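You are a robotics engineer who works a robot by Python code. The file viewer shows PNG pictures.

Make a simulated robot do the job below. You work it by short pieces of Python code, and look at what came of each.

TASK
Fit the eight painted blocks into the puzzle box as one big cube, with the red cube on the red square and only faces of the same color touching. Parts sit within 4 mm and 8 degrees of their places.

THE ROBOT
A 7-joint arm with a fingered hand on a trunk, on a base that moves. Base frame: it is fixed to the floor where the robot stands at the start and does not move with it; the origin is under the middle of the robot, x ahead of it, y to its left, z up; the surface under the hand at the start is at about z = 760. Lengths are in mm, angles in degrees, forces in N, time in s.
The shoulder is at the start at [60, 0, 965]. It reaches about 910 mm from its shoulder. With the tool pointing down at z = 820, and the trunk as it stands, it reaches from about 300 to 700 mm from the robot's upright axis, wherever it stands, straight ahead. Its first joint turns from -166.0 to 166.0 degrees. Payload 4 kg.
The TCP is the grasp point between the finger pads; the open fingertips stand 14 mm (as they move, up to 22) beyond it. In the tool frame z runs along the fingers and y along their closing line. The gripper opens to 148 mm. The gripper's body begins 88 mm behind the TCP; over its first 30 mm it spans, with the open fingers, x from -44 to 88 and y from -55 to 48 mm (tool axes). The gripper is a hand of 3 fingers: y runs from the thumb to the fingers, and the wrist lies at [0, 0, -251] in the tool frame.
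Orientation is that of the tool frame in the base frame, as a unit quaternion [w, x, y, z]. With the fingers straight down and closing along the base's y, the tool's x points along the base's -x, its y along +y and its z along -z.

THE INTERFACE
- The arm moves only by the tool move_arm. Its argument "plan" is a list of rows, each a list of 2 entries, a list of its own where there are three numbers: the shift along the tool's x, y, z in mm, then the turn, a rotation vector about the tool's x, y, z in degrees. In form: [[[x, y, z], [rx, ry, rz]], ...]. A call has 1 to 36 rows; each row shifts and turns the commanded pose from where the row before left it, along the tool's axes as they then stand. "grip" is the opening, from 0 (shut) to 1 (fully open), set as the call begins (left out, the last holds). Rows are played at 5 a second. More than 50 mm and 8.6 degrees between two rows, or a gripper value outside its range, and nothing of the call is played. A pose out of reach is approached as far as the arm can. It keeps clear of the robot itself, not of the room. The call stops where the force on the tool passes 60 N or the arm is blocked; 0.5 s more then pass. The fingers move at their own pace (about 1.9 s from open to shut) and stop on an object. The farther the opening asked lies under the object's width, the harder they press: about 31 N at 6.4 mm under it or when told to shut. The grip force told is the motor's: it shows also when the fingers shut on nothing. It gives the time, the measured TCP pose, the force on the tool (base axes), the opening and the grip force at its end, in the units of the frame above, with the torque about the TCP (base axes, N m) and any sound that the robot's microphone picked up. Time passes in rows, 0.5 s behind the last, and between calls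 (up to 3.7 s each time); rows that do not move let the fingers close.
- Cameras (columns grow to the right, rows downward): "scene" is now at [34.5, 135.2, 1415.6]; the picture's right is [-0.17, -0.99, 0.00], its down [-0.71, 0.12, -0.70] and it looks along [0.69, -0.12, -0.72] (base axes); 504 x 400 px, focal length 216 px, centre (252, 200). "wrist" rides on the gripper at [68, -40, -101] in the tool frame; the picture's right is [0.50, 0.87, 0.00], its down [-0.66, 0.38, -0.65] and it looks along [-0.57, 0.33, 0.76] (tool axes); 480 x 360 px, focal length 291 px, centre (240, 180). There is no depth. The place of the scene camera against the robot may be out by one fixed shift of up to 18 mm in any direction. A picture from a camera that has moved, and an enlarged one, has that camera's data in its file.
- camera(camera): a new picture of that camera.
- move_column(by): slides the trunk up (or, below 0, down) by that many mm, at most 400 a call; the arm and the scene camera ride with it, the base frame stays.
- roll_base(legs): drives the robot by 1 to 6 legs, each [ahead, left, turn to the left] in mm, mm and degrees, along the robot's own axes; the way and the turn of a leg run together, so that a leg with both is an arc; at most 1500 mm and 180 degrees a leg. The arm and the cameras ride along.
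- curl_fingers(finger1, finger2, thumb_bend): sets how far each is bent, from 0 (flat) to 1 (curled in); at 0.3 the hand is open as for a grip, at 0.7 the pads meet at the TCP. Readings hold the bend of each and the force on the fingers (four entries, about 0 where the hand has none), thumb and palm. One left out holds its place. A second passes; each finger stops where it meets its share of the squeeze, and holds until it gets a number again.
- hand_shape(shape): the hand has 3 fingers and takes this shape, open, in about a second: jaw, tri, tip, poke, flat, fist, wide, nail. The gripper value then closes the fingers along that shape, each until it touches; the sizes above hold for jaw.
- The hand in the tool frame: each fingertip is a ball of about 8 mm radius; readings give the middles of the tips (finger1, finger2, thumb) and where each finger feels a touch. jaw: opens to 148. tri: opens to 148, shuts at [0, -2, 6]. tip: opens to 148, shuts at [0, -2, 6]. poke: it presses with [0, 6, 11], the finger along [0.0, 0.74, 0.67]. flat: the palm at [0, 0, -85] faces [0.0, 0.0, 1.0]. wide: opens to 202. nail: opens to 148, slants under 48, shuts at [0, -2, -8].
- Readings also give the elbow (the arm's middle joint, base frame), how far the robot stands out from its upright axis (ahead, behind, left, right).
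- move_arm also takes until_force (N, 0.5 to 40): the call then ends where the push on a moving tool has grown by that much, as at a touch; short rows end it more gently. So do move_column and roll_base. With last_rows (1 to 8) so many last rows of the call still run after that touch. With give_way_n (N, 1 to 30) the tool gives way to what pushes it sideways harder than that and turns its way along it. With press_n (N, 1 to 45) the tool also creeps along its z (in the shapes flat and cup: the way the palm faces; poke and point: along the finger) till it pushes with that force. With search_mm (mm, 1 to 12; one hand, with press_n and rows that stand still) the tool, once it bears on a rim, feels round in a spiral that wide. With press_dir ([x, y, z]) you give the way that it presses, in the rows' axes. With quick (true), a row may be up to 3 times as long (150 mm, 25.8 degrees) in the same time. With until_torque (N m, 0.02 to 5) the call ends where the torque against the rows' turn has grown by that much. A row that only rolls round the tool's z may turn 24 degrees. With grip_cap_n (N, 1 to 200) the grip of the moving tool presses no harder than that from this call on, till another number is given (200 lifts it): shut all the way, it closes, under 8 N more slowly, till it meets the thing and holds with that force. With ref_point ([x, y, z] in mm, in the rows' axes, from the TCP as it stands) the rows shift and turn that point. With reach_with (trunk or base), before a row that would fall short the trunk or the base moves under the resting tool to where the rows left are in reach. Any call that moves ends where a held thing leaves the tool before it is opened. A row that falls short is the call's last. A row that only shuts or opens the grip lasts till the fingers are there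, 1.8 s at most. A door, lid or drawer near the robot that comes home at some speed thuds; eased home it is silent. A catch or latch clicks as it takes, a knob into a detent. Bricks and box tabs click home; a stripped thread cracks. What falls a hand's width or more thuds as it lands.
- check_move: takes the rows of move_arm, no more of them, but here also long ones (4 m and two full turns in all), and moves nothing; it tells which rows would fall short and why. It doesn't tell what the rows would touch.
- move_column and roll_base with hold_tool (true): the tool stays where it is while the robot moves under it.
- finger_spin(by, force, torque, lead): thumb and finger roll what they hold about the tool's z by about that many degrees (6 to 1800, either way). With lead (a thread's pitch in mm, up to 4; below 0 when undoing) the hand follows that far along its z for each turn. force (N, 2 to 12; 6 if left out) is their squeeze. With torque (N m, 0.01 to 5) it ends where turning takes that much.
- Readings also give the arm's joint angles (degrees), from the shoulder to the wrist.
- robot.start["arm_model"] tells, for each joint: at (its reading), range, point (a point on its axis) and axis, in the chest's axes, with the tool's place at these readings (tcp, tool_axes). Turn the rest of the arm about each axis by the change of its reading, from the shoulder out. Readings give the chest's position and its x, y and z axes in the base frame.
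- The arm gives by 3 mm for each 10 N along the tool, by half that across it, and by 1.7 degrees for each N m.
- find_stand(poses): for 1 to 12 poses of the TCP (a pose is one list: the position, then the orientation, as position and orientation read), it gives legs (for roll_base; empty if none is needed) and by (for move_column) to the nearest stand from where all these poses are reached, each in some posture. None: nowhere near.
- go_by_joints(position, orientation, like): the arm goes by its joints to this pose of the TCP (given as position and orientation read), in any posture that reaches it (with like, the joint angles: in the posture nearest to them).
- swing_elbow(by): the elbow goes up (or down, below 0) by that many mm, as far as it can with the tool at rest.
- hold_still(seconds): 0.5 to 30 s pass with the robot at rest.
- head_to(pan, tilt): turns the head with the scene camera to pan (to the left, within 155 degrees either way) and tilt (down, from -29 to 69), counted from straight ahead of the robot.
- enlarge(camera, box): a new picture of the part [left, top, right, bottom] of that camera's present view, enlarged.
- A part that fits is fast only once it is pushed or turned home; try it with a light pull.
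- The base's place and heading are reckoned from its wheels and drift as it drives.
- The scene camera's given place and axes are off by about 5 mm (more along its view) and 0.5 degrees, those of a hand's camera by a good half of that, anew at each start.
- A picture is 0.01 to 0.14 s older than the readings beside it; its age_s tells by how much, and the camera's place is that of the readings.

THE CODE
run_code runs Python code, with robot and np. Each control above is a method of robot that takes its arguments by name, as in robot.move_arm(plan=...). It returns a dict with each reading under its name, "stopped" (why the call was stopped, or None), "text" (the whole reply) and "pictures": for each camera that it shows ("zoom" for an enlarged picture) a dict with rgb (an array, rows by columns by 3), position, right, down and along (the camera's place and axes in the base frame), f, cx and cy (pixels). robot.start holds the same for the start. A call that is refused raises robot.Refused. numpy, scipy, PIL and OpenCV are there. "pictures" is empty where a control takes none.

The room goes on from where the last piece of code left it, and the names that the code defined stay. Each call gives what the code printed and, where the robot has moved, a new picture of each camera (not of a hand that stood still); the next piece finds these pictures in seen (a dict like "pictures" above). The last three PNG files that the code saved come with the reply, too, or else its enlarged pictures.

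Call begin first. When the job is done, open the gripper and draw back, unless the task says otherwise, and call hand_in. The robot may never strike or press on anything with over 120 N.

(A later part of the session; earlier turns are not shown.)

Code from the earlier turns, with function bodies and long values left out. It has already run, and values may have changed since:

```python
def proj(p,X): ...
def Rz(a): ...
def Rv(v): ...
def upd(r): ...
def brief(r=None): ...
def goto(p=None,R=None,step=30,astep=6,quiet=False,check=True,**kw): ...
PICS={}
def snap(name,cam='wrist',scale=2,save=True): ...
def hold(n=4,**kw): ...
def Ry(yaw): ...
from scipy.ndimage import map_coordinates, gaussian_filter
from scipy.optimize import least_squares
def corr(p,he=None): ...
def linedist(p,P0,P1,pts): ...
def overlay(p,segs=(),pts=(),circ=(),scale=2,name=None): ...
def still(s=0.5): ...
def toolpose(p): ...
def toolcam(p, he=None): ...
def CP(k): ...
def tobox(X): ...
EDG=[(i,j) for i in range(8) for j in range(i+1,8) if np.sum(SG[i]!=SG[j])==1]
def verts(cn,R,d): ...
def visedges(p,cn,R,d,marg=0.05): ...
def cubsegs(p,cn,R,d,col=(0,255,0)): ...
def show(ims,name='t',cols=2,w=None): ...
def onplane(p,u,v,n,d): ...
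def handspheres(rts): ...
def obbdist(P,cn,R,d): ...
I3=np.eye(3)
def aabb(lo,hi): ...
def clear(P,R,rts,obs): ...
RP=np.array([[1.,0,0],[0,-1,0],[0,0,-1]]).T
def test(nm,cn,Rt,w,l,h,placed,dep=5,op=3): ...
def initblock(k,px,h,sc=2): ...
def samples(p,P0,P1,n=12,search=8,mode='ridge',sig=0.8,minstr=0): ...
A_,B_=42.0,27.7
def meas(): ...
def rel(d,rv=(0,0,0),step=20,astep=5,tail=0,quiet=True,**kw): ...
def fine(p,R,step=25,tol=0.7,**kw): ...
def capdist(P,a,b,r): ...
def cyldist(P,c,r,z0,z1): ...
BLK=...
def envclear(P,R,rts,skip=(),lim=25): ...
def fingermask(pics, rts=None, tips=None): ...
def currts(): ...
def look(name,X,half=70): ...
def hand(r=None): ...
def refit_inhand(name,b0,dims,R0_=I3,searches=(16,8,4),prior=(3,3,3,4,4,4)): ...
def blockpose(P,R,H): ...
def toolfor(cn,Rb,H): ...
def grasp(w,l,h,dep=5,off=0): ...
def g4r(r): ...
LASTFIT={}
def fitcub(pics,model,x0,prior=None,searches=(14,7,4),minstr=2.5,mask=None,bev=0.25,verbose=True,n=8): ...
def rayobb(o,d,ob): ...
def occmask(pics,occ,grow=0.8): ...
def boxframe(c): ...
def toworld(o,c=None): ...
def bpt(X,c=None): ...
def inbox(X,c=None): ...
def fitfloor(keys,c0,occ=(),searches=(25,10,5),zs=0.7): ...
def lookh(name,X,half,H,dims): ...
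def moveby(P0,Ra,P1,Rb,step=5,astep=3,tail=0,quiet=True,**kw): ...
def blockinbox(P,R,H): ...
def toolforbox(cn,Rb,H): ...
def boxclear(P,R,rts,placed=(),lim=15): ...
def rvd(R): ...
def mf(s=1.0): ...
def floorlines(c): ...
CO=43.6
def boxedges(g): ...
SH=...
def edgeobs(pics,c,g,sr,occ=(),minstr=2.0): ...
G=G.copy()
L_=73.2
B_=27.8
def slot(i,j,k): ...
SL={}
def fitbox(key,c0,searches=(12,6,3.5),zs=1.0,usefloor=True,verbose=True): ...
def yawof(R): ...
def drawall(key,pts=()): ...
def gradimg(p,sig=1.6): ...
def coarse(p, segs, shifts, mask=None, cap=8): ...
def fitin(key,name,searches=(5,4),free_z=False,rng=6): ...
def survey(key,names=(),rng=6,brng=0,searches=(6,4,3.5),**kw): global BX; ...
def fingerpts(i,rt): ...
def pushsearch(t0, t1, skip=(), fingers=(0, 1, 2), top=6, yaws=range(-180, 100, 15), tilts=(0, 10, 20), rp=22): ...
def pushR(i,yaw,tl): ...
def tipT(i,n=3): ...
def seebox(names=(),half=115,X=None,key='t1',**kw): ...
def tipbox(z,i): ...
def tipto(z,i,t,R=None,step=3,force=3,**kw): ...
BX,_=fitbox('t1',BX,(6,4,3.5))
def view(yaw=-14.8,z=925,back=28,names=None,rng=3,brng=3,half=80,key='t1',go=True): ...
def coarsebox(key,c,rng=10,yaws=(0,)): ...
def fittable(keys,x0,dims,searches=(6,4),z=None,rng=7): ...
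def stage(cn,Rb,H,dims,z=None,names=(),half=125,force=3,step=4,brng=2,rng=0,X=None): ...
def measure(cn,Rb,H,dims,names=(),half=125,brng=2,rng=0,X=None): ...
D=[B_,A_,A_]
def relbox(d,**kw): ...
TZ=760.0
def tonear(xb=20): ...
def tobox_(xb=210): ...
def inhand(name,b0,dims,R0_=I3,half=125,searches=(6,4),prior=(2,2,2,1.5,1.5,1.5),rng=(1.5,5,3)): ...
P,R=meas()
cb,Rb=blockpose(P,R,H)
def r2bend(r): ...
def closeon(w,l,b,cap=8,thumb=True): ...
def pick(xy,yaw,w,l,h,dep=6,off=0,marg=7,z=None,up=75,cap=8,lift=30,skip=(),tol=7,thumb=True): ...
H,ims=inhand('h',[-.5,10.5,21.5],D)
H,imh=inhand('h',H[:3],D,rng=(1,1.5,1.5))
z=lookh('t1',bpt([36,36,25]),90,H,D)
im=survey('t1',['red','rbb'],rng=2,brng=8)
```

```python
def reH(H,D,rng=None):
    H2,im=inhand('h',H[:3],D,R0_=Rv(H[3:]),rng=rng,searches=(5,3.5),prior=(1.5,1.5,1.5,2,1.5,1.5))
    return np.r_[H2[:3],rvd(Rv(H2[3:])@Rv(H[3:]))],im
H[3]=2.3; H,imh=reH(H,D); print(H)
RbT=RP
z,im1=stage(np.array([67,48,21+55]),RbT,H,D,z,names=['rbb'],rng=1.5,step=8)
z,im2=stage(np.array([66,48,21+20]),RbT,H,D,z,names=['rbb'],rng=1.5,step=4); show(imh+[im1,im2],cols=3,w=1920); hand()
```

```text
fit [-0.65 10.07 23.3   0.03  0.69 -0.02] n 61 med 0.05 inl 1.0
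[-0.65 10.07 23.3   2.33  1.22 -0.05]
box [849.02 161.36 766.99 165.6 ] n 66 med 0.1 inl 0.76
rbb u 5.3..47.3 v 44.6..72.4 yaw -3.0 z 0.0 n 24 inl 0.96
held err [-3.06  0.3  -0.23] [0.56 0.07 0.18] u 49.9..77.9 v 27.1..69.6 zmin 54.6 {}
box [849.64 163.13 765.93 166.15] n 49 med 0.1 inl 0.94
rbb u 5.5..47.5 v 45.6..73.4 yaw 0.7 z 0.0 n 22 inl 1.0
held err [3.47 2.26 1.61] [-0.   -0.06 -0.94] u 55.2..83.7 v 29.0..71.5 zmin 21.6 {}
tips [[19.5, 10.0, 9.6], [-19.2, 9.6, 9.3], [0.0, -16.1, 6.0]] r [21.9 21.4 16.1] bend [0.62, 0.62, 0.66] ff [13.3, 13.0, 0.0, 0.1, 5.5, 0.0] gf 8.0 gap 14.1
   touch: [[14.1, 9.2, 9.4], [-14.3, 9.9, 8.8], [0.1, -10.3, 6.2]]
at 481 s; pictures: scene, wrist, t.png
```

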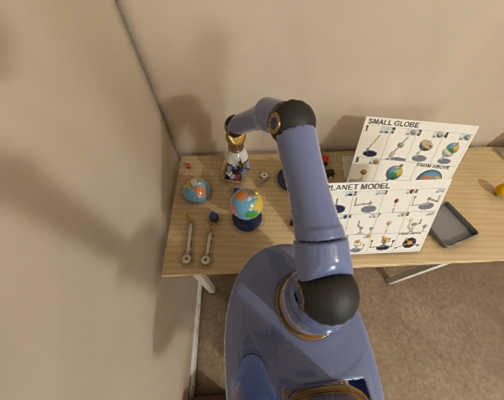

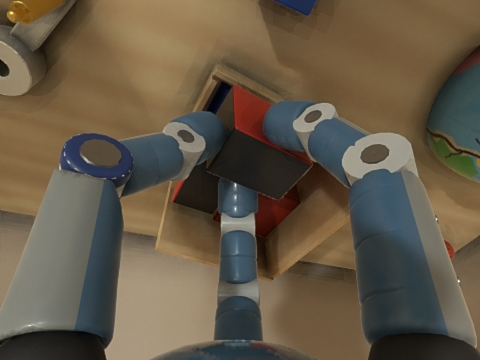

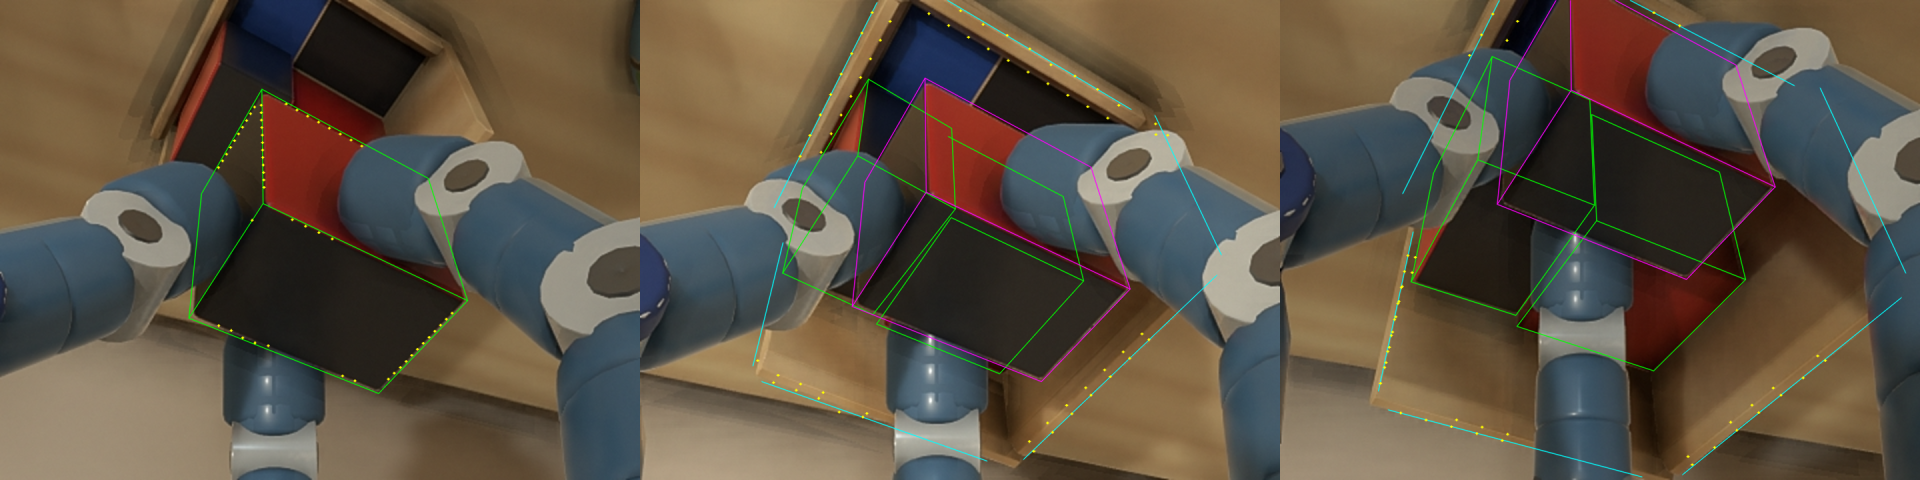

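```python
import itertools
def look2(H=None,dims=None,key='m',boxes=([110,0,370,195],[110,105,370,300])):
    still(0.5); out=[]
    for i,bx in enumerate(boxes):
        z=robot.enlarge(camera='wrist',box=list(bx))['pictures']['zoom']; z['tool']=toolpose(z); z['rts']=currts()
        if H is not None: z['held']=(*blockpose(*z['tool'],H),dims)
        PICS[key+str(i)]=z; out.append(key+str(i))
    return out
def modelsegs(p,c,use=None):
    t,Hh,Le,Lo,hr,ch,hc=G
    S=[(np.array(a,float),np.array(b,float),w,'edge') for (a,b),w in zip(boxedges(G),[1,1,.7,1,1,1,.3,.3,.5,.5,.4,.4])]
    S+=[(np.array([0,3,Hh-3.2]),np.array([0,Le-3,Hh-3.2]),.3,'edge'),(np.array([3,0,Hh-3.2]),np.array([Lo-3,0,Hh-3.2]),.3,'edge')]
    for a,b in [((4,CO,0),(40,CO,0)),((47,CO,0),(69,CO,0)),((CO,4,0),(CO,40,0)),((CO,47,0),(CO,69,0))]: S.append((np.array(a,float),np.array(b,float),1.5,'ridge'))
    for k,o in SL.items():
        if use is not None and k not in use: continue
        V=verts(o[0],o[1],np.array(o[2])-.7)
        for e,sil in visedges(p,*toworld(o,c)):
            A,B=V[EDG[e][0]],V[EDG[e][1]]; S.append((A+(B-A)*.08,B+(A-B)*.08,.8 if sil else .4,'edge'))
    return S
def fitbox2(keys,c0,rng=(2.5,2.5,2),use=None,sig=(1.5,1.5,1.2,0.4),verbose=True):
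    pics=[CP(k) for k in keys]; c=np.array(c0,float); c0=c.copy()
    def masks(c):
        base=[toworld(o,c) for o in list(SH.values())+[(o[0],o[1],np.array(o[2])-1.0) for o in SL.values()]+[aabb([L_+1,0,0],[L_+5,L_+5,5]),aabb([-5,L_+1,0],[L_,L_+5,5])]]
        return occmask(pics,lambda pi:base+([(pics[pi]['held'][0],pics[pi]['held'][1],np.array(pics[pi]['held'][2])+2)] if 'held' in pics[pi] else []),0.0)
    if rng:
        gr=np.array(list(itertools.product(*[np.arange(-r,r+.01,.5 if r<5 else .8) for r in rng]))); sc=np.zeros(len(gr)); m=masks(c); tot=0
        for pi,p in enumerate(pics):
            gx,gy=gradimg(p,1.3); X=[];Tn=[];Wt=[]
            for A,B,w,md in modelsegs(p,c,use):
                if md=='ridge': continue
                A,B=bpt(A,c),bpt(B,c); pts3=A+(B-A)*np.linspace(0,1,12)[:,None]; q=proj(p,pts3)
                ok=m(pi,q,A,B)&(q[:,0]>8)&(q[:,0]<472)&(q[:,1]>8)&(q[:,1]<352)
                X.append(pts3[ok]);Tn.append(np.tile((B-A)/np.linalg.norm(B-A),(ok.sum(),1)));Wt.append(np.full(ok.sum(),w))
            X=np.vstack(X);Tn=np.vstack(Tn);Wt=np.concatenate(Wt)
            if not len(X): continue
            t=proj(p,X+Tn)-proj(p,X); t/=np.linalg.norm(t,axis=1)[:,None]
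            q=proj(p,(X[None]+gr[:,None]).reshape(-1,3)); tt=np.tile(t,(len(gr),1))
            g=np.stack([map_coordinates(gx[...,k],[q[:,1]-.5,q[:,0]-.5],order=1)*-tt[:,1]+map_coordinates(gy[...,k],[q[:,1]-.5,q[:,0]-.5],order=1)*tt[:,0] for k in range(3)],-1)
            sc+=(np.minimum(np.linalg.norm(g,axis=1),4).reshape(len(gr),-1)*Wt).sum(1); tot+=Wt.sum()
        sc=sc/tot-0.01*(gr[:,2]**2)-(0.004*(gr[:,:2]**2).sum(1) if rng[0]<5 else 0); i=sc.argmax(); c[:3]+=gr[i]
        if rng[0]>=5: c0[:2]=c[:2]
    for sr in (3.5,3):
        m=masks(c); ob=[]
        for pi,p in enumerate(pics):
            for A,B,w,md in modelsegs(p,c,use):
                q,st=samples(p,bpt(A,c),bpt(B,c),9,sr,md,minstr=35 if md=='ridge' else 1.8)
                if len(q): q=q[m(pi,q,bpt(A,c),bpt(B,c))]
                if len(q): ob.append((pi,A,B,w,q))
        def res(x):
            return np.concatenate([linedist(pics[pi],bpt(A,x),bpt(B,x),q)*np.linalg.norm(bpt((A+B)/2,x)-pics[pi]['position'])/pics[pi]['f']*w for pi,A,B,w,q in ob]+[(x-c0)/np.array(sig)*.4])
        s=least_squares(res,c,loss='cauchy',f_scale=.3); c=s.x
    if verbose: print('box',c,'n',len(s.fun),'med',np.median(np.abs(s.fun)).round(2),'score',sc.max().round(2) if rng else '')
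    return c,[np.vstack([q for pi,A,B,w,q in ob if pi==i]+[np.zeros((0,2))]) for i in range(len(pics))]
BXH=[]
def bxprior():
    c=np.mean(BXH[-6:],0) if BXH else BX.copy(); c[2]=766.6; return c
def survey2(keys,names=(),rng=(2.5,2.5,2),use=None,brng=1.5):
    global BX
    BX,qs=fitbox2(keys,bxprior(),rng,use); BXH.append(BX.copy())
    for n in names:
        pr=[proj(CP(k),toworld(SL[n])[0])[0] for k in keys]; k=keys[int(np.argmin([abs(a[1]-180) for a in pr]))]
        SL[n]=fitin(k,n,rng=brng)
    return [drawall(k,q) for k,q in zip(keys,qs)]
def measure(cn,Rb,H,dims,names=(),use=None,brng=1.5,rng=(2.5,2.5,2)):
    ks=look2(H,dims); ims=survey2(ks,names,rng,use,brng); z=PICS[ks[0]]
    cb,Rm=blockinbox(*z['tool'],H); V=verts(cb,Rm,dims)
    print('held err',cb-cn,rvd(Rm@Rb.T),'u %.1f..%.1f v %.1f..%.1f zmin %.1f'%(V[:,0].min(),V[:,0].max(),V[:,1].min(),V[:,1].max(),V[:,2].min()),boxclear(*z['tool'],currts(),list(SL),lim=8))
    return z,ims
def stage(cn,Rb,H,dims,z=None,force=3,step=4,**kw):
    P,R=toolforbox(cn,Rb,H)
    if z is None: r=fine(P,R,step=15,tol=2)
    else: r=moveby(*z['tool'],P,R,step=step,until_force=force)
    return measure(cn,Rb,H,dims,**kw)
SL['red']=(np.array([22.4,21.4,21]),Rz(-.3),SL['red'][2]); SL['rbb']=(np.array([26.7,58.4,21]),Rz(.5),SL['rbb'][2])
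BXH=[np.array([848.9,161.8,766.6,165.4])]
z,ims=measure(np.array([66,48,41]),RbT,H,D); show(ims)
```

```text
box [849.45 162.77 766.4  165.01] n 103 med 0.12 score 3.44
held err [3.25 2.37 1.24] [-0.01 -0.06  0.2 ] u 55.3..83.2 v 29.3..71.4 zmin 21.2 {}
at 482 s; pictures: scene, wrist, t.png
```

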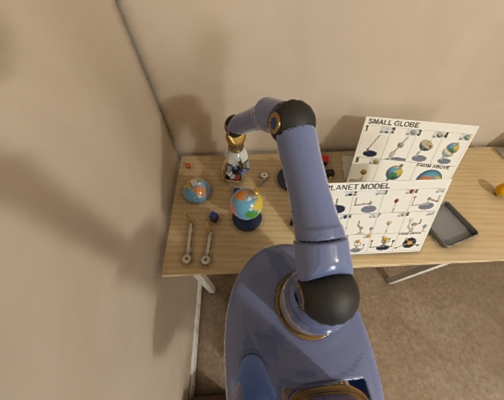

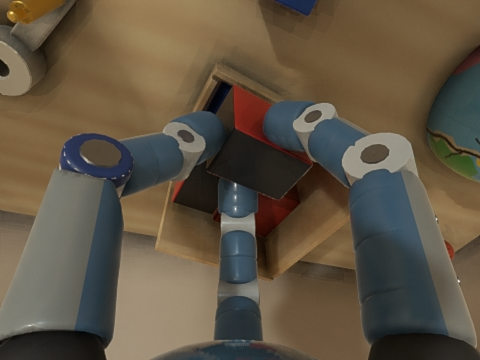

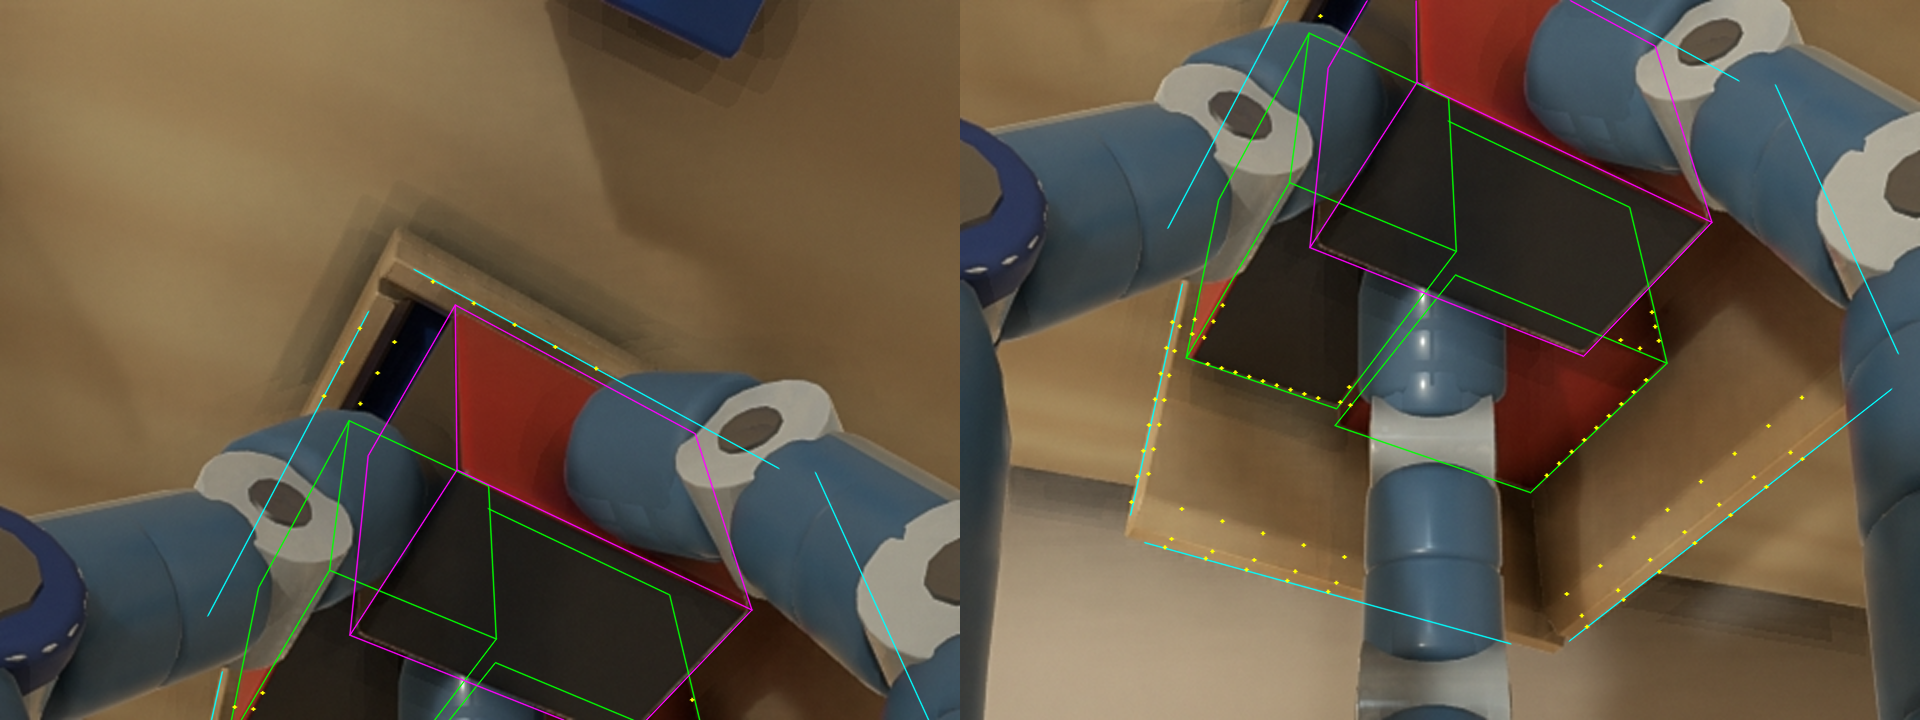

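```python
z,ims=stage(np.array([62.5,48,21+19.5]),RbT,H,D,z,step=2)
SL['rbb']=(SL['rbb'][0]+[-3.5,0,0],*SL['rbb'][1:])
z,ims=stage(np.array([58,48,21+19.5]),RbT,H,D,z,step=1,use=['red'],names=['rbb'],brng=3,force=2.5); print(mf()); show(ims)
```

```text
box [850.33 162.37 767.02 165.12] n 110 med 0.12 score 3.25
held err [-0.31 -1.92 -0.72] [ 0.07 -0.03  0.12] u 48.2..76.1 v 25.0..67.1 zmin 18.7 {'rbb': (7.5, 1)}
box [850.02 162.08 765.98 165.08] n 96 med 0.11 score 3.43
rbb u 1.3..43.3 v 45.0..72.8 yaw -1.2 z 0.0 n 19 inl 1.0
held err [0.44 0.28 0.76] [ 0.1  -0.14  0.2 ] u 44.4..72.5 v 27.2..69.4 zmin 20.2 {}
[-0.63  0.08 -0.31]
at 486 s; pictures: scene, wrist, t.png
```

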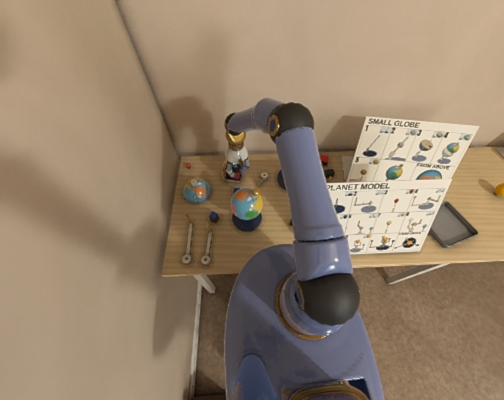

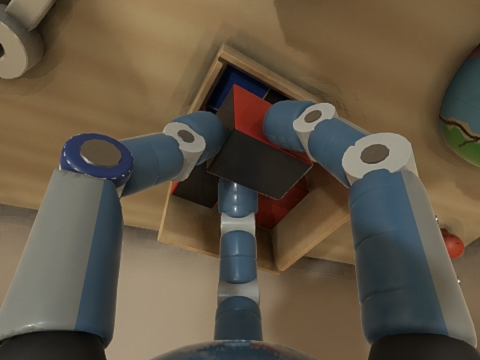

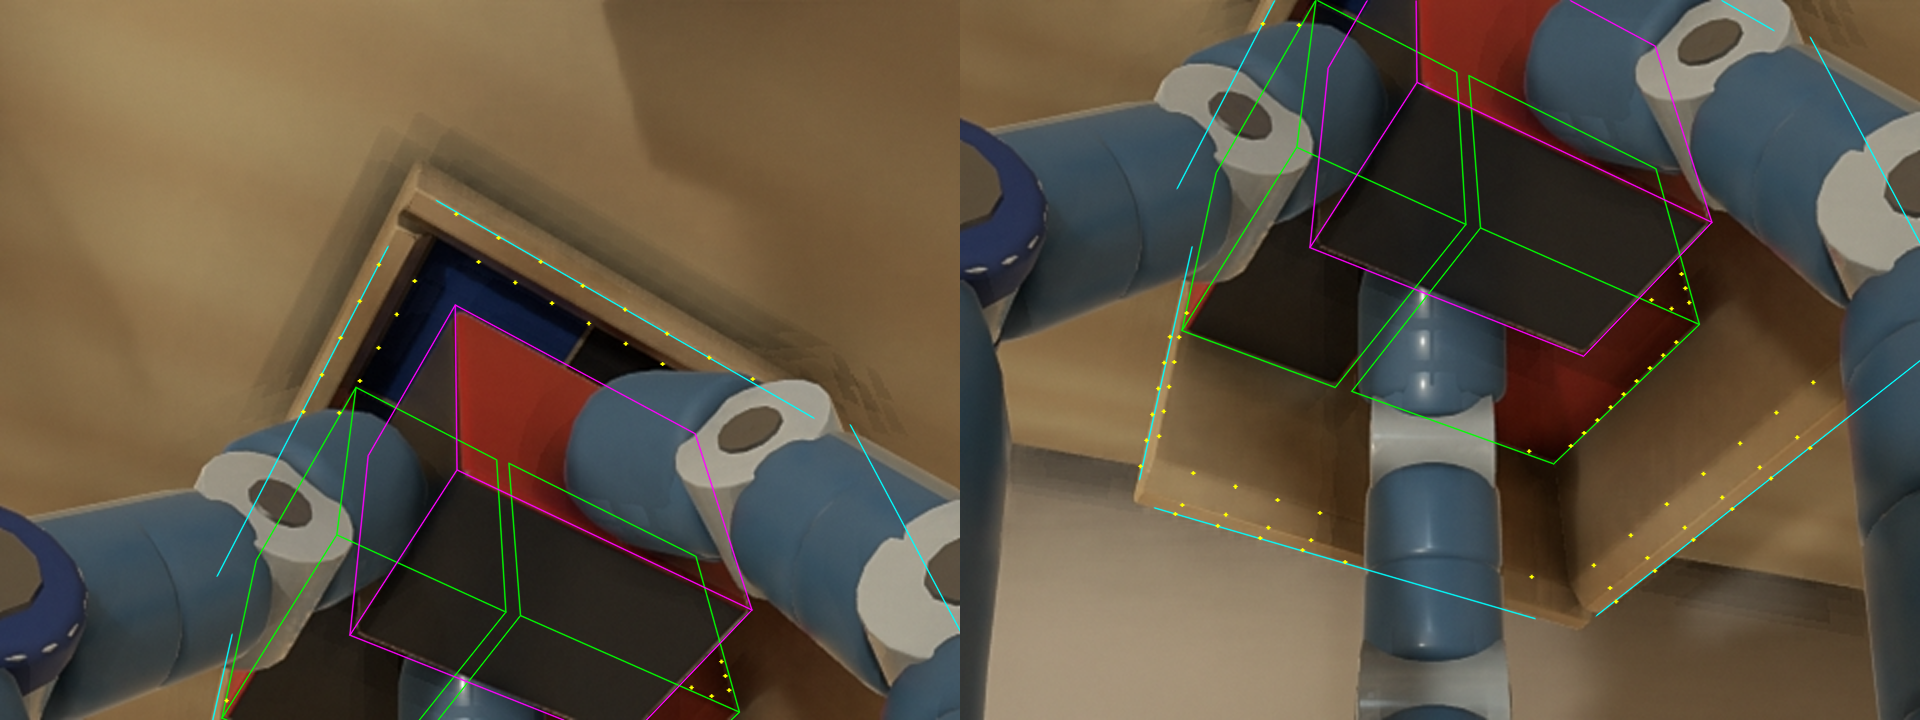

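```python
relbox([-1.0,0,0],step=.5,until_force=2.5); print(mf())
z,ims0=measure(np.array([57,48,40.5]),RbT,H,D,use=[],names=['red','rbb'],brng=1.5)
relbox([3,0,0],step=1.5); relbox([0,-21,0],step=3,until_force=3)
z,ims=measure(np.array([58.2,22.3,21+18]),RbT,H,D,names=['red']); print(mf()); show(ims0+ims)
```

```text
[-0.22  0.5  -0.53]
box [850.49 162.55 764.93 165.09] n 73 med 0.1 score 3.27
red u 0.6..42.6 v 0.4..42.4 yaw 1.1 z 0.0 n 21 inl 1.0
rbb u 0.5..42.5 v 44.6..72.4 yaw -0.3 z 0.0 n 18 inl 0.89
held err [0.66 1.52 1.13] [ 0.07 -0.07  0.29] u 43.6..71.7 v 28.4..70.6 zmin 20.6 {}
box [848.61 161.3  767.23 164.83] n 146 med 0.14 score 3.56
red u 0.5..42.5 v 0.4..42.4 yaw 1.4 z 0.0 n 21 inl 1.0
held err [2.7  4.66 1.83] [-0.46 -0.16  0.41] u 46.8..75.0 v 5.7..48.2 zmin 19.6 {}
[ 0.25 -0.27 -0.38]
at 493 s; pictures: scene, wrist, t.png
```

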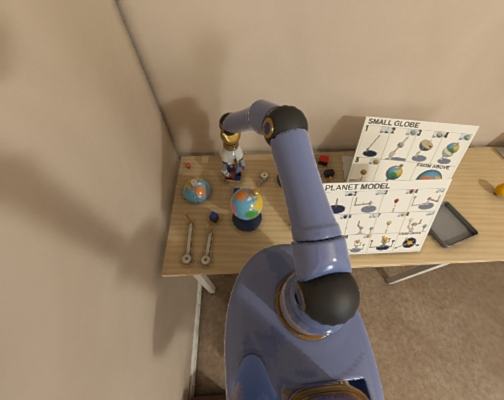

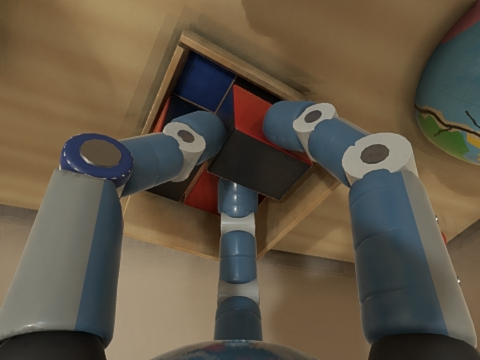

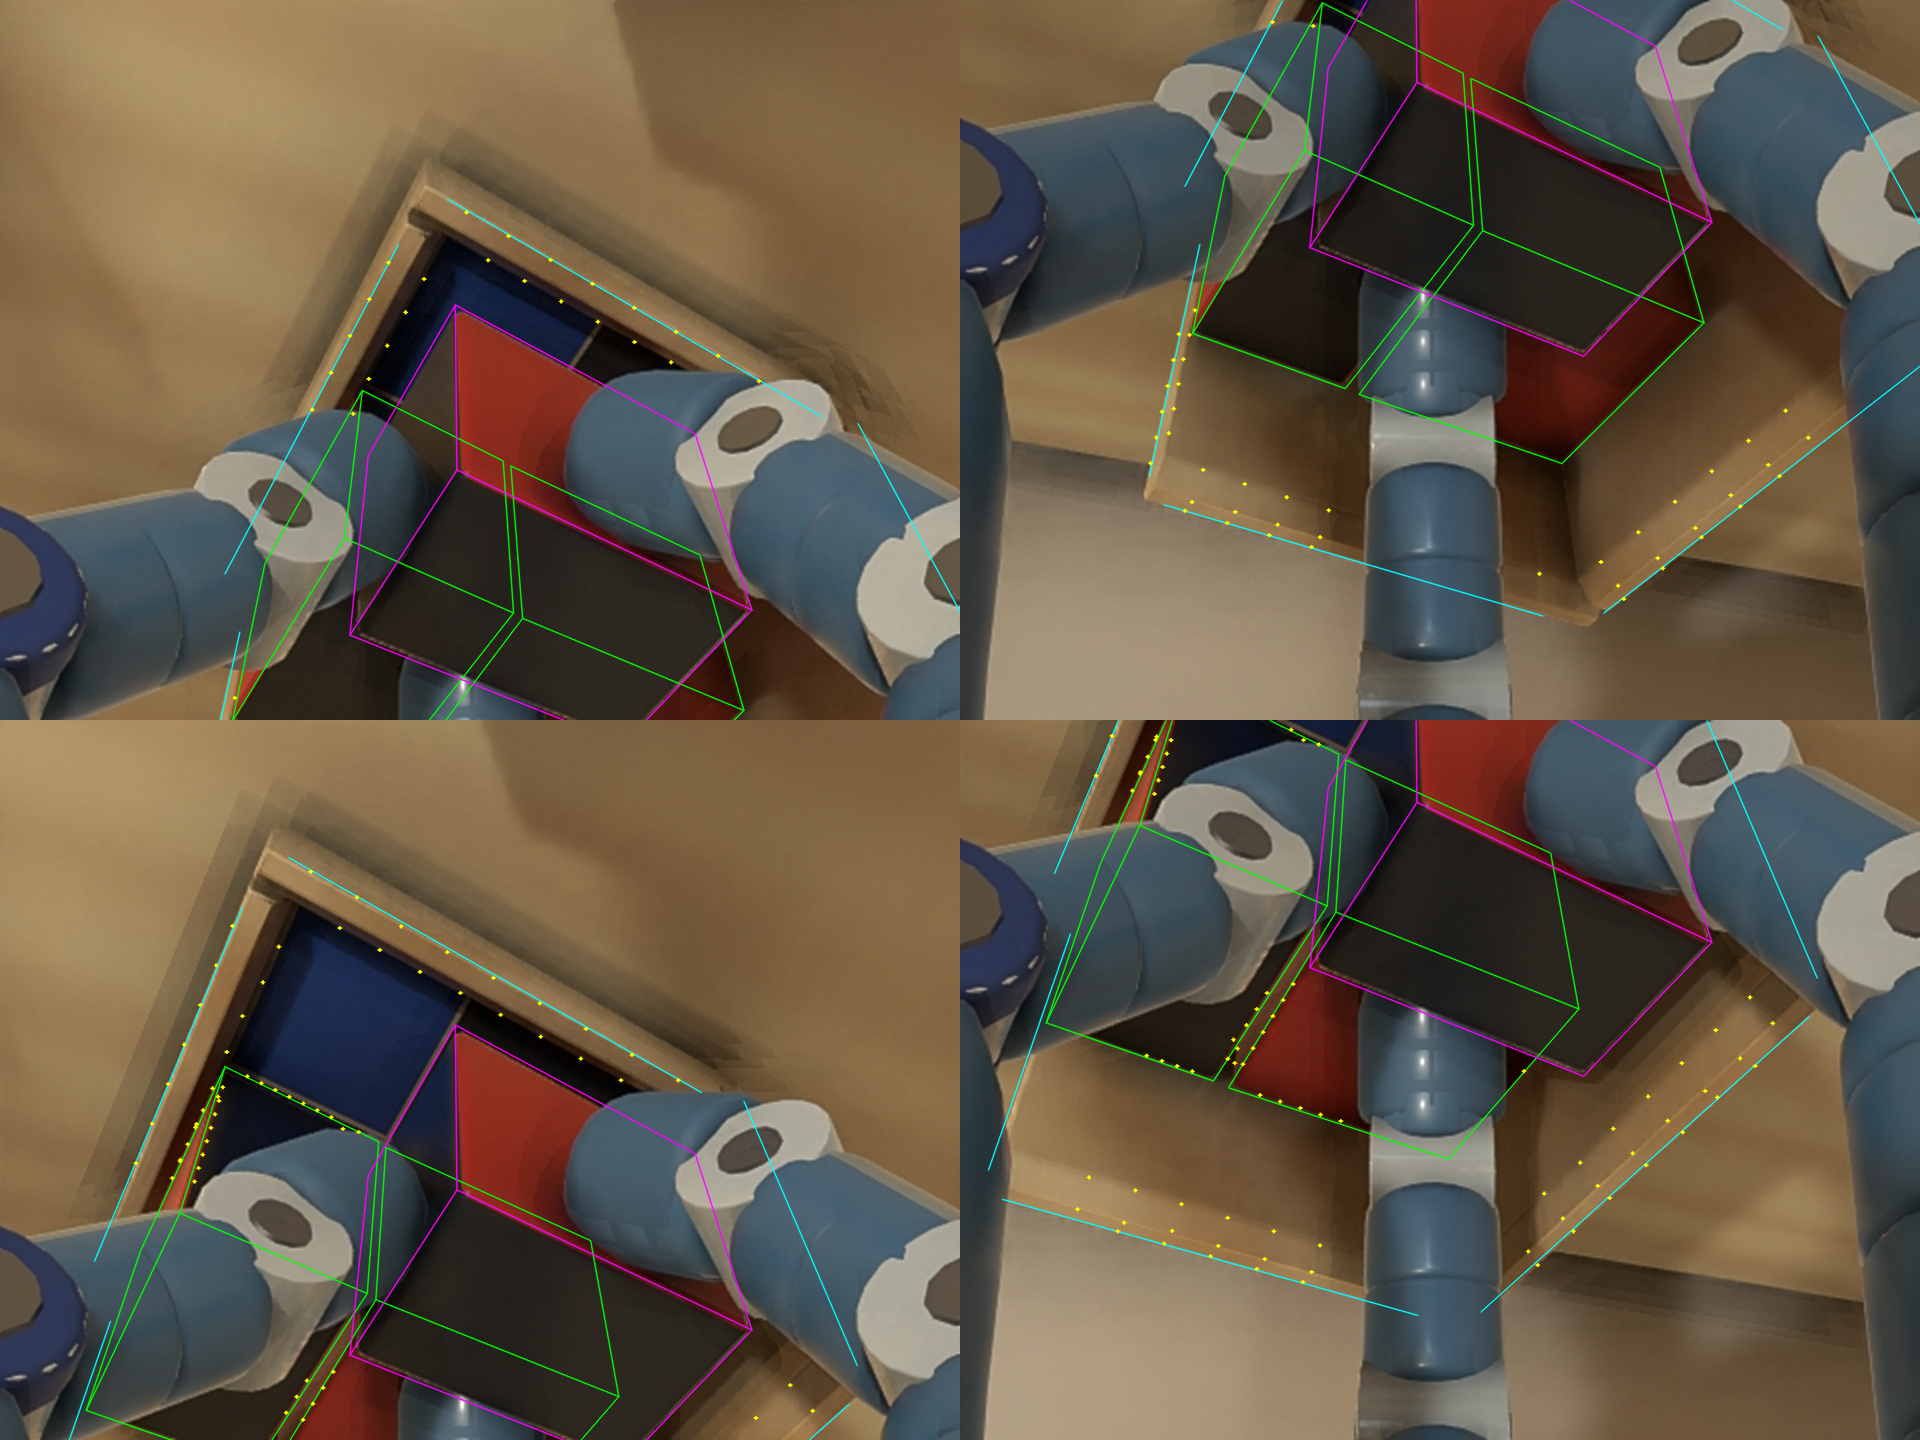

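```python
def servo(cn,Rb,H,D,z,tol=0.6,n=5,gain=0.8,ztol=1.0,**kw):
    ims=None
    for i in range(n):
        cb,Rm=blockinbox(*z['tool'],H); e=np.array(cn)-cb; ea=rvd(Rb@Rm.T)
        if np.abs(e[:2]).max()<tol and abs(e[2])<ztol and np.abs(ea).max()<0.7 and ims is not None: break
        P,R=toolforbox(cb+e*gain,Rb,H)
        r=moveby(*z['tool'],P,R,step=1.5,until_force=2.5)
        z,ims=measure(cn,Rb,H,D,**kw)
        if r['stopped']: break
    return z,ims
H,imh=reH(H,D); print(H)
z,ims=servo(np.array([58,22.8,21+17.5]),RbT,H,D,z); print(mf()); hand(); show(ims+imh,cols=3,w=1920)
```

```text
fit [-0.14  9.84 22.23  0.27  0.21  0.05] n 62 med 0.04 inl 1.0
[-0.14  9.84 22.23  2.6   1.43 -0.  ]
box [850.25 162.16 765.76 164.82] n 130 med 0.1 score 3.47
held err [0.26 1.04 1.45] [ 0.37  0.14 -0.09] u 44.3..72.2 v 2.7..45.0 zmin 18.8 {'wallY': (7.1, 1), 'red': (6.7, 1)}
t 495.8 stop stopped in row 1: the force on the tool changed by as much as was asked; the commanded pose now lies on the row's line, as far along as the tool got p [836.7, 175.8, 827.2] y [0.26 0.96 0.05] z [ 0.04  0.04 -1.  ] F [-0.4, -0.3, 1.0] gap 14.4 gf 7.8 J [-5.8, 64.4, 20.4, 67.4, -22.4, 49.2, -46.0]
box [848.68 162.29 766.47 164.79] n 128 med 0.09 score 3.47
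held err [-0.02  0.67  1.1 ] [ 0.02  0.01 -0.03] u 44.1..71.9 v 2.5..44.5 zmin 18.6 {'wallY': (6.8, 1), 'red': (6.3, 1)}
[-0.36 -0.09  0.84]
tips [[18.1, 10.6, 8.5], [-19.2, 9.6, 9.3], [0.0, -16.1, 6.0]] r [21.  21.4 16.1] bend [0.62, 0.62, 0.66] ff [13.7, 14.0, 0.1, 0.1, 5.8, 0.0] gf 8.9 gap 14.4
   touch: [[13.2, 9.7, 8.6], [-15.6, 9.6, 9.7], [0.3, -9.3, 6.0]]
at 497 s; pictures: scene, wrist, t.png
```

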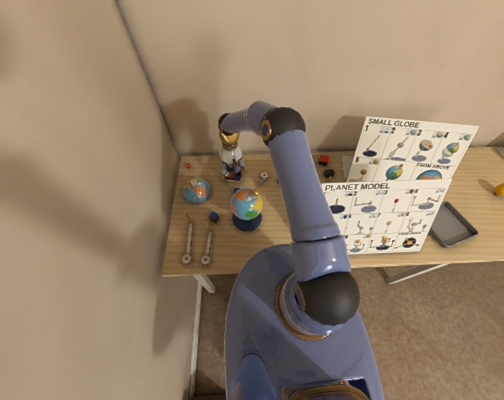

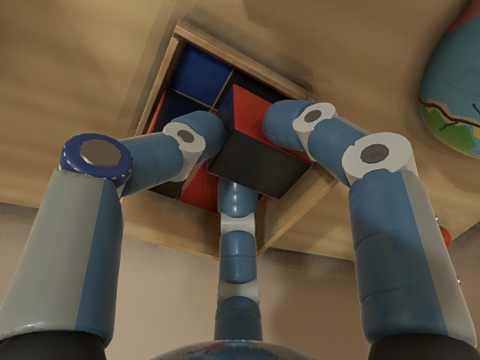

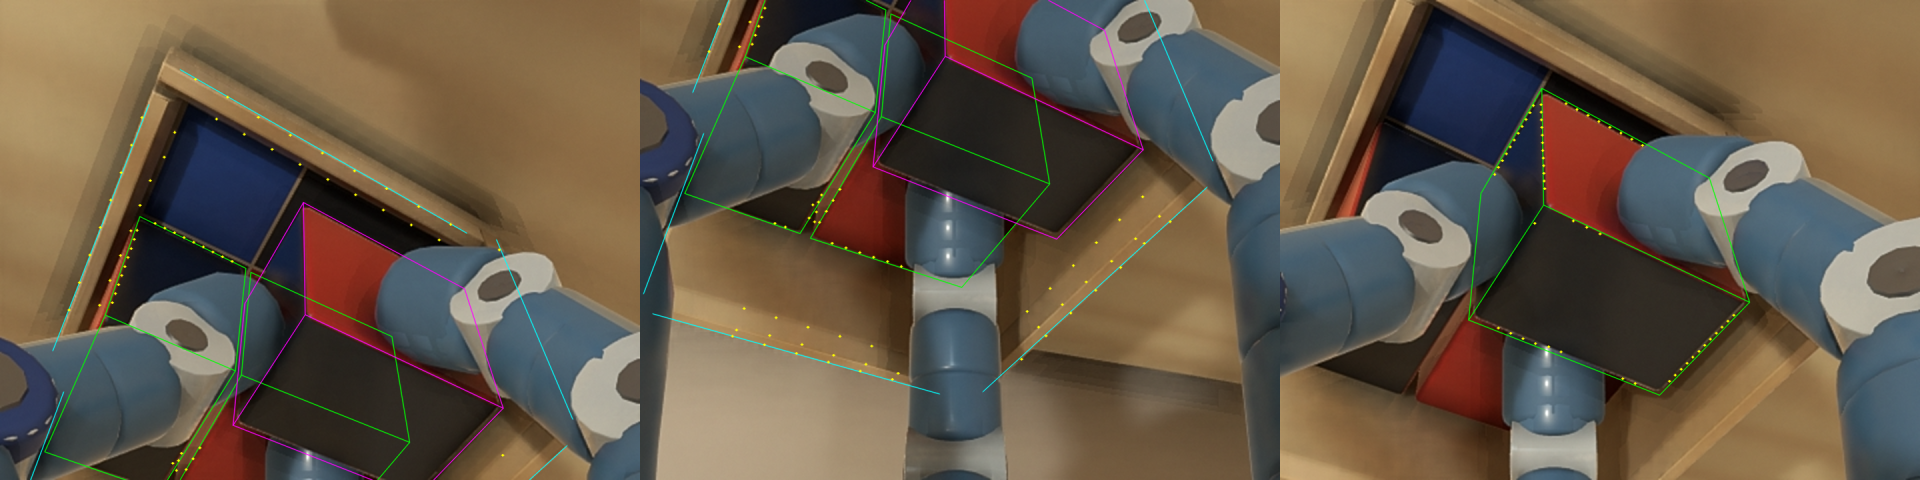

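```python
relbox([-0.2,-0.8,0.8],step=1); print(mf())
hold(5,grip=0,grip_cap_n=4); hand()
H,imh=reH(H,D); print(H)
z,ims=measure(np.array([58,22.8,21+18.5]),RbT,H,D); print(mf())
cb,Rm=blockinbox(*z['tool'],H)
if abs(cb[0]-57.8)<0.9 and abs(cb[1]-22.8)<1.3:
    r=upd(robot.curl_fingers(finger1=0.585,finger2=0.585,thumb_bend=0.61)); brief(); hand()
    SL['rba']=(np.array([57.7,23.5,21]),I3,np.array([B_,A_,A_]))
    relbox([2,3,25],step=4,until_force=3); relbox([0,5,50],step=15)
    hold(5,grip=0.8,grip_cap_n=8)
    def view2(yaw=0,z=925,back=20,names=None,brng=4,use=None,rng=(2.5,2.5,2)):
        R=Ry(yaw); cdir=R@np.array([.866,-.5,0]); P=bpt([36,36,0])+cdir*back; P[2]=z
        goto(P,R,step=20,quiet=True); still(.5)
        u,v=proj(robot.camera(camera='wrist')['pictures']['wrist'],bpt([36,36,35]))[0]; v=max(v,75)
        ks=look2(boxes=([int(u-100),int(v-75),int(u+100),int(v+75)],))
        return survey2(ks,list(SL) if names is None else names,rng,use,brng)
    ims=view2(use=['red','rbb'])
show(ims)
```

```text
[-0.64  0.14 -0.29]
tips [[20.5, 10.5, 8.8], [-19.2, 9.6, 9.3], [0.2, -17.2, 7.1]] r [23.  21.4 17.2] bend [0.62, 0.62, 0.66] ff [9.2, 9.0, 0.0, 0.0, 3.3, 0.1] gf 4.1 gap 13.8
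   touch: [[14.3, 10.1, 9.2], [-13.4, 9.8, 9.2], [0.2, -10.7, 6.8]]
fit [-0.03  9.68 22.88 -1.26  0.4  -0.49] n 64 med 0.06 inl 1.0
[-0.03  9.68 22.88  1.34  1.82 -0.52]
box [849.57 162.45 766.35 164.21] n 140 med 0.1 score 3.4
held err [-0.37  0.92 -0.02] [-1.3  -0.25  1.05] u 43.3..72.0 v 2.0..45.4 zmin 18.0 {'wallY': (6.9, 1), 'red': (6.9, 1)}
[-0.3   0.02 -0.13]
t 503.5 stop None p [837.5, 174.9, 827.7] y [0.26 0.96 0.05] z [ 0.04  0.04 -1.  ] F [1.0, -0.1, 0.3] gap 28.1 gf 0.1 J [-5.8, 64.5, 20.4, 67.0, -22.4, 49.4, -46.1]
tips [[23.0, 13.4, 9.4], [-23.4, 12.8, 8.7], [0.0, -23.4, 7.0]] r [26.6 26.7 23.4] bend [0.59, 0.59, 0.63] ff [0.1, 0.0, 0.0, 0.0, 0.1, 0.0] gf 0.1 gap 28.1
box [849.16 162.84 767.07 164.15] n 249 med 0.19 score 3.65
red u 0.4..42.4 v -0.0..42.0 yaw 0.6 z 0.0 n 47 inl 0.98
rbb u 0.8..42.8 v 44.8..72.6 yaw -0.5 z 0.0 n 94 inl 0.81
rba u 42.8..70.6 v 1.7..43.7 yaw 0.6 z 0.0 n 94 inl 0.79
at 511 s; pictures: scene, wrist, t.png
```

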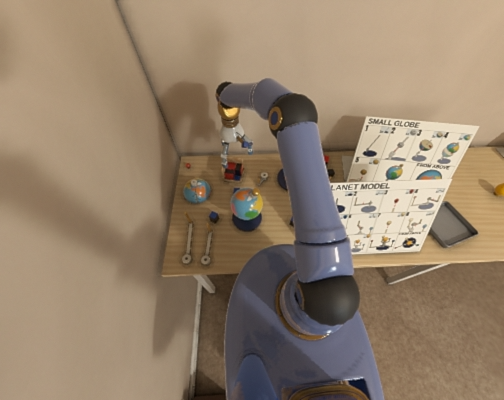

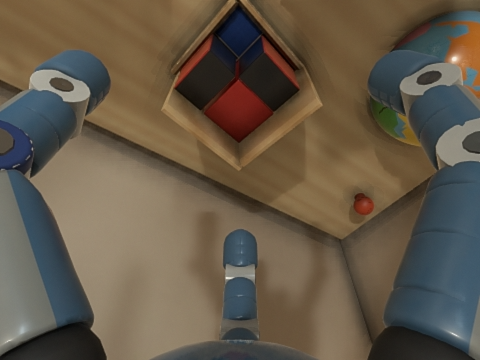

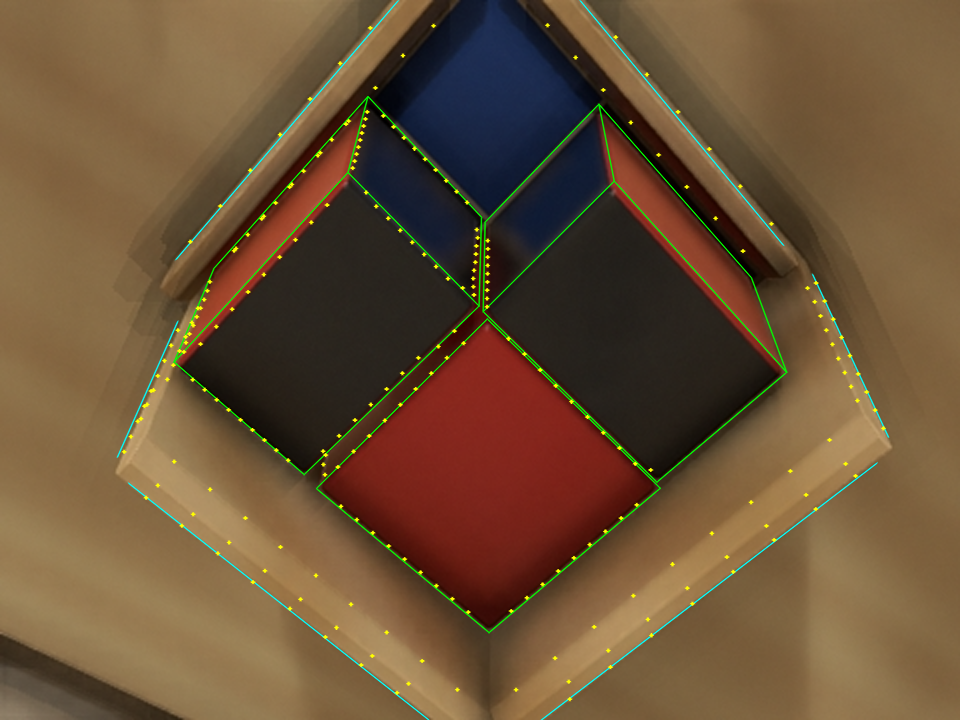

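```python
b,rts=grasp(B_,B_,A_,4)
for yaw in (58.6,-31.4,-121.4,148.6):
    R=Ry(yaw); P=np.array([627,261,781])-R@b
    print(yaw,[envclear(P+[0,0,dz],R,[32,32,32],skip=('BB1',)) for dz in (0,40,80)])
tonear(70)
goto([560,240,1040],Ry(-31.4)); goto([590,255,1000],Ry(-31.4),step=15); still(.5)
f=snap('n5f',save=False)
def envoverlay(f):
    p=corr(f)
    return overlay(p,sum([cubsegs(p,*BLK[k]) for k in BLK if (BLK[k][0]-p['position'])@p['along']>60],[])+[(np.array([573,277,765.]),np.array([572,277,839.])),(np.array([614,355,765.]),np.array([614,355,870.]))],circ=[(np.array([630,124,872.]),63,(255,0,255)),(np.array([762,338,761.]),64,(255,0,255))])
show([envoverlay(f)])
```

```text
58.6 [{'globe': (-22.3, 4), 'knob': (24.2, 4)}, {'globe': (9.8, 4)}, {}]
-31.4 [{'globe': (15.5, 2), 'pin1': (15.7, 0)}, {'globe': (13.3, 2), 'pin1': (17.7, 0)}, {}]
-121.4 [{'globe': (16.3, 1), 'pin1': (-0.0, 2), 'arm1': (19.3, 2), 'pin2': (19.7, 4)}, {'globe': (14.0, 1), 'pin1': (3.6, 2)}, {}]
148.6 [{'pin1': (-7.3, 1), 'arm1': (24.4, 1)}, {'pin1': (7.0, 1)}, {}]
t 516.1 stop None p [505.9, 61.0, 1077.8] y [ 0.34  0.94 -0.  ] z [-0. -0. -1.] F [-1.1, 0.5, -0.4] gap 116.8 gf 0.0 J [14.7, 9.4, 26.3, 112.2, -4.9, 59.6, -56.8]
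[65.1, 0.8, -0.6]
t 518.0 stop None p [560.8, 240.2, 1039.2] y [ 0.52  0.85 -0.  ] z [ 0. -0. -1.] F [0.2, -0.4, 0.0] gap 116.8 gf 0.2 J [-10.5, 30.5, 26.3, 90.6, -14.9, 62.2, -18.6]
t 519.3 stop None p [589.7, 253.9, 1001.3] y [ 0.52  0.85 -0.  ] z [ 0. -0. -1.] F [-0.3, 0.7, 0.6] gap 116.8 gf 0.1 J [-12.7, 38.2, 24.5, 84.8, -17.3, 60.7, -18.1]
at 520 s; pictures: scene, wrist, t.png
```

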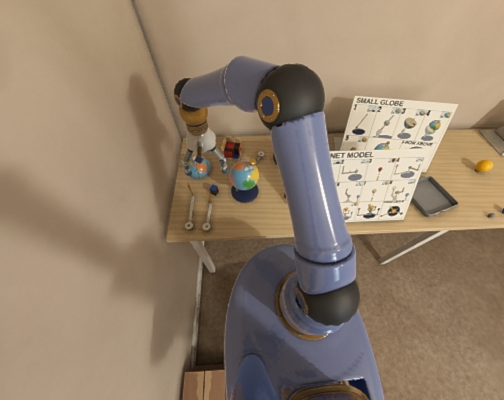

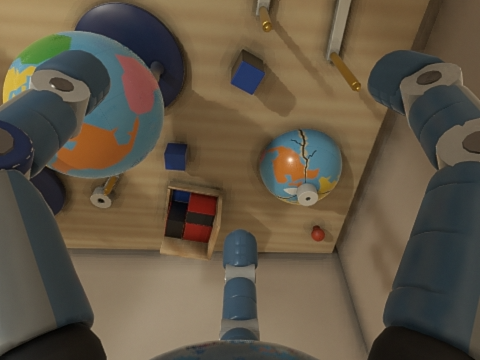

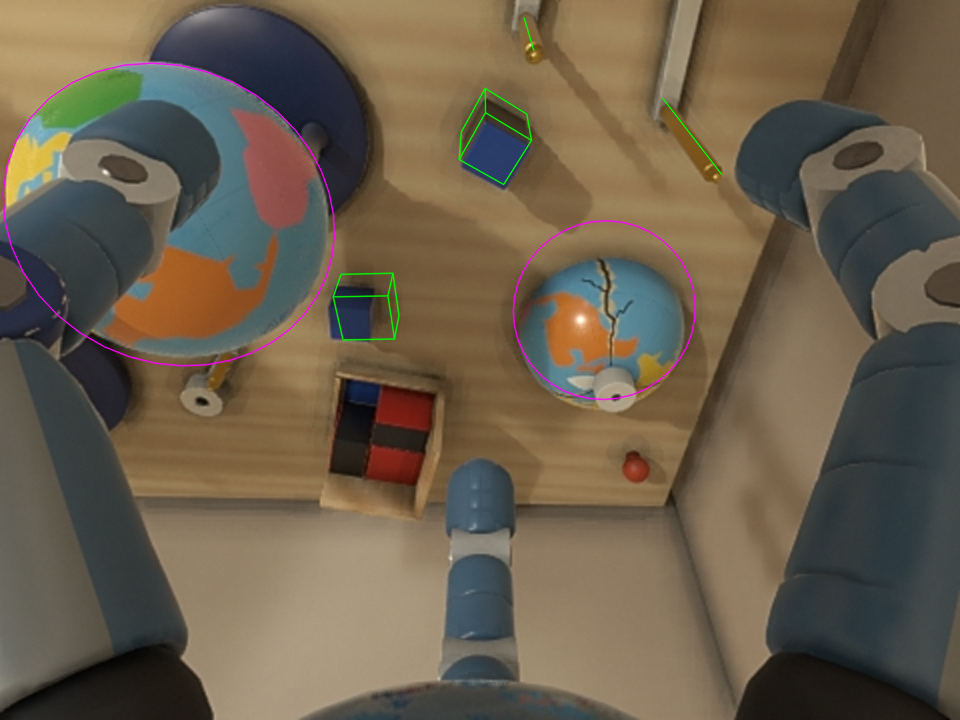

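```python
def closeon(w,l,b,cap=8,thumb=True):
    rf=(w/2+5.5)/.866; rt=l/2-b[1]+8
    r1=max(rf-4,rt+1.5)
    hold(6,grip=g4r(r1),grip_cap_n=cap); hand()
    if thumb: hold(6,grip=0); hand()
goto([612,255,960],step=15,grip=0.33); hold(3)
H=pick([628,260],-31.4,B_,B_,A_,dep=4,marg=6,skip=('BB1',),lift=15)
```

```text
t 521.0 stop None p [611.1, 256.0, 960.3] y [ 0.52  0.85 -0.01] z [-0.01 -0.   -1.  ] F [0.5, 0.0, -0.3] gap 60.5 gf 0.9 J [-13.6, 44.9, 23.1, 80.5, -18.7, 58.8, -18.8]
clear {'globe': (14.3, 2), 'pin1': (15.8, 0)} {'globe': (12.1, 2), 'pin1': (18.5, 0)}
fine err [ 1.41 -0.47  0.54] [0.13 0.05 0.02] J [-14.7, 53.3, 20.1, 80.3, -21.3, 50.2, -18.1]
fit [629.74 260.64 -29.88] n 76 med 0.07 inl 0.99
fit [631.04 259.5  -29.58] n 65 med 0.11 inl 1.0
fit [630.1  259.18 -29.08] n 69 med 0.11 inl 0.96
at grasp err [-1.26  0.26 -0.74]
tips [[19.3, 8.3, 4.4], [-19.5, 8.7, 4.2], [0.1, -15.5, 3.0]] r [20.9 21.2 15.5] bend [0.63, 0.64, 0.64] ff [6.3, 6.3, 0.1, 0.1, 0.2, 0.1] gf 7.5 gap 29.5
   touch: [[14.2, 8.9, 3.1], [-13.6, 8.1, 4.0], -]
tips [[19.3, 8.3, 4.4], [-19.5, 8.7, 4.2], [0.1, -15.5, 3.0]] r [20.9 21.2 15.5] bend [0.63, 0.64, 0.64] ff [6.4, 6.3, 0.0, 0.1, 0.3, 0.0] gf 7.0 gap 29.5
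   touch: [[14.2, 8.5, 3.1], [-14.6, 8.4, 3.8], -]
tips [[19.3, 8.3, 4.4], [-19.5, 8.7, 4.2], [0.1, -15.5, 3.0]] r [20.9 21.2 15.5] bend [0.63, 0.64, 0.64] ff [6.4, 6.2, 0.0, 0.0, 0.2, 0.0] gf 8.2 gap 29.5
   touch: [[14.0, 7.9, 4.7], [-14.2, 8.1, 3.0], -]
fit [-0.67  6.74 22.68  1.09  0.04  0.09] n 62 med 0.06 inl 1.0
at 537 s; pictures: scene, wrist, t.png
```

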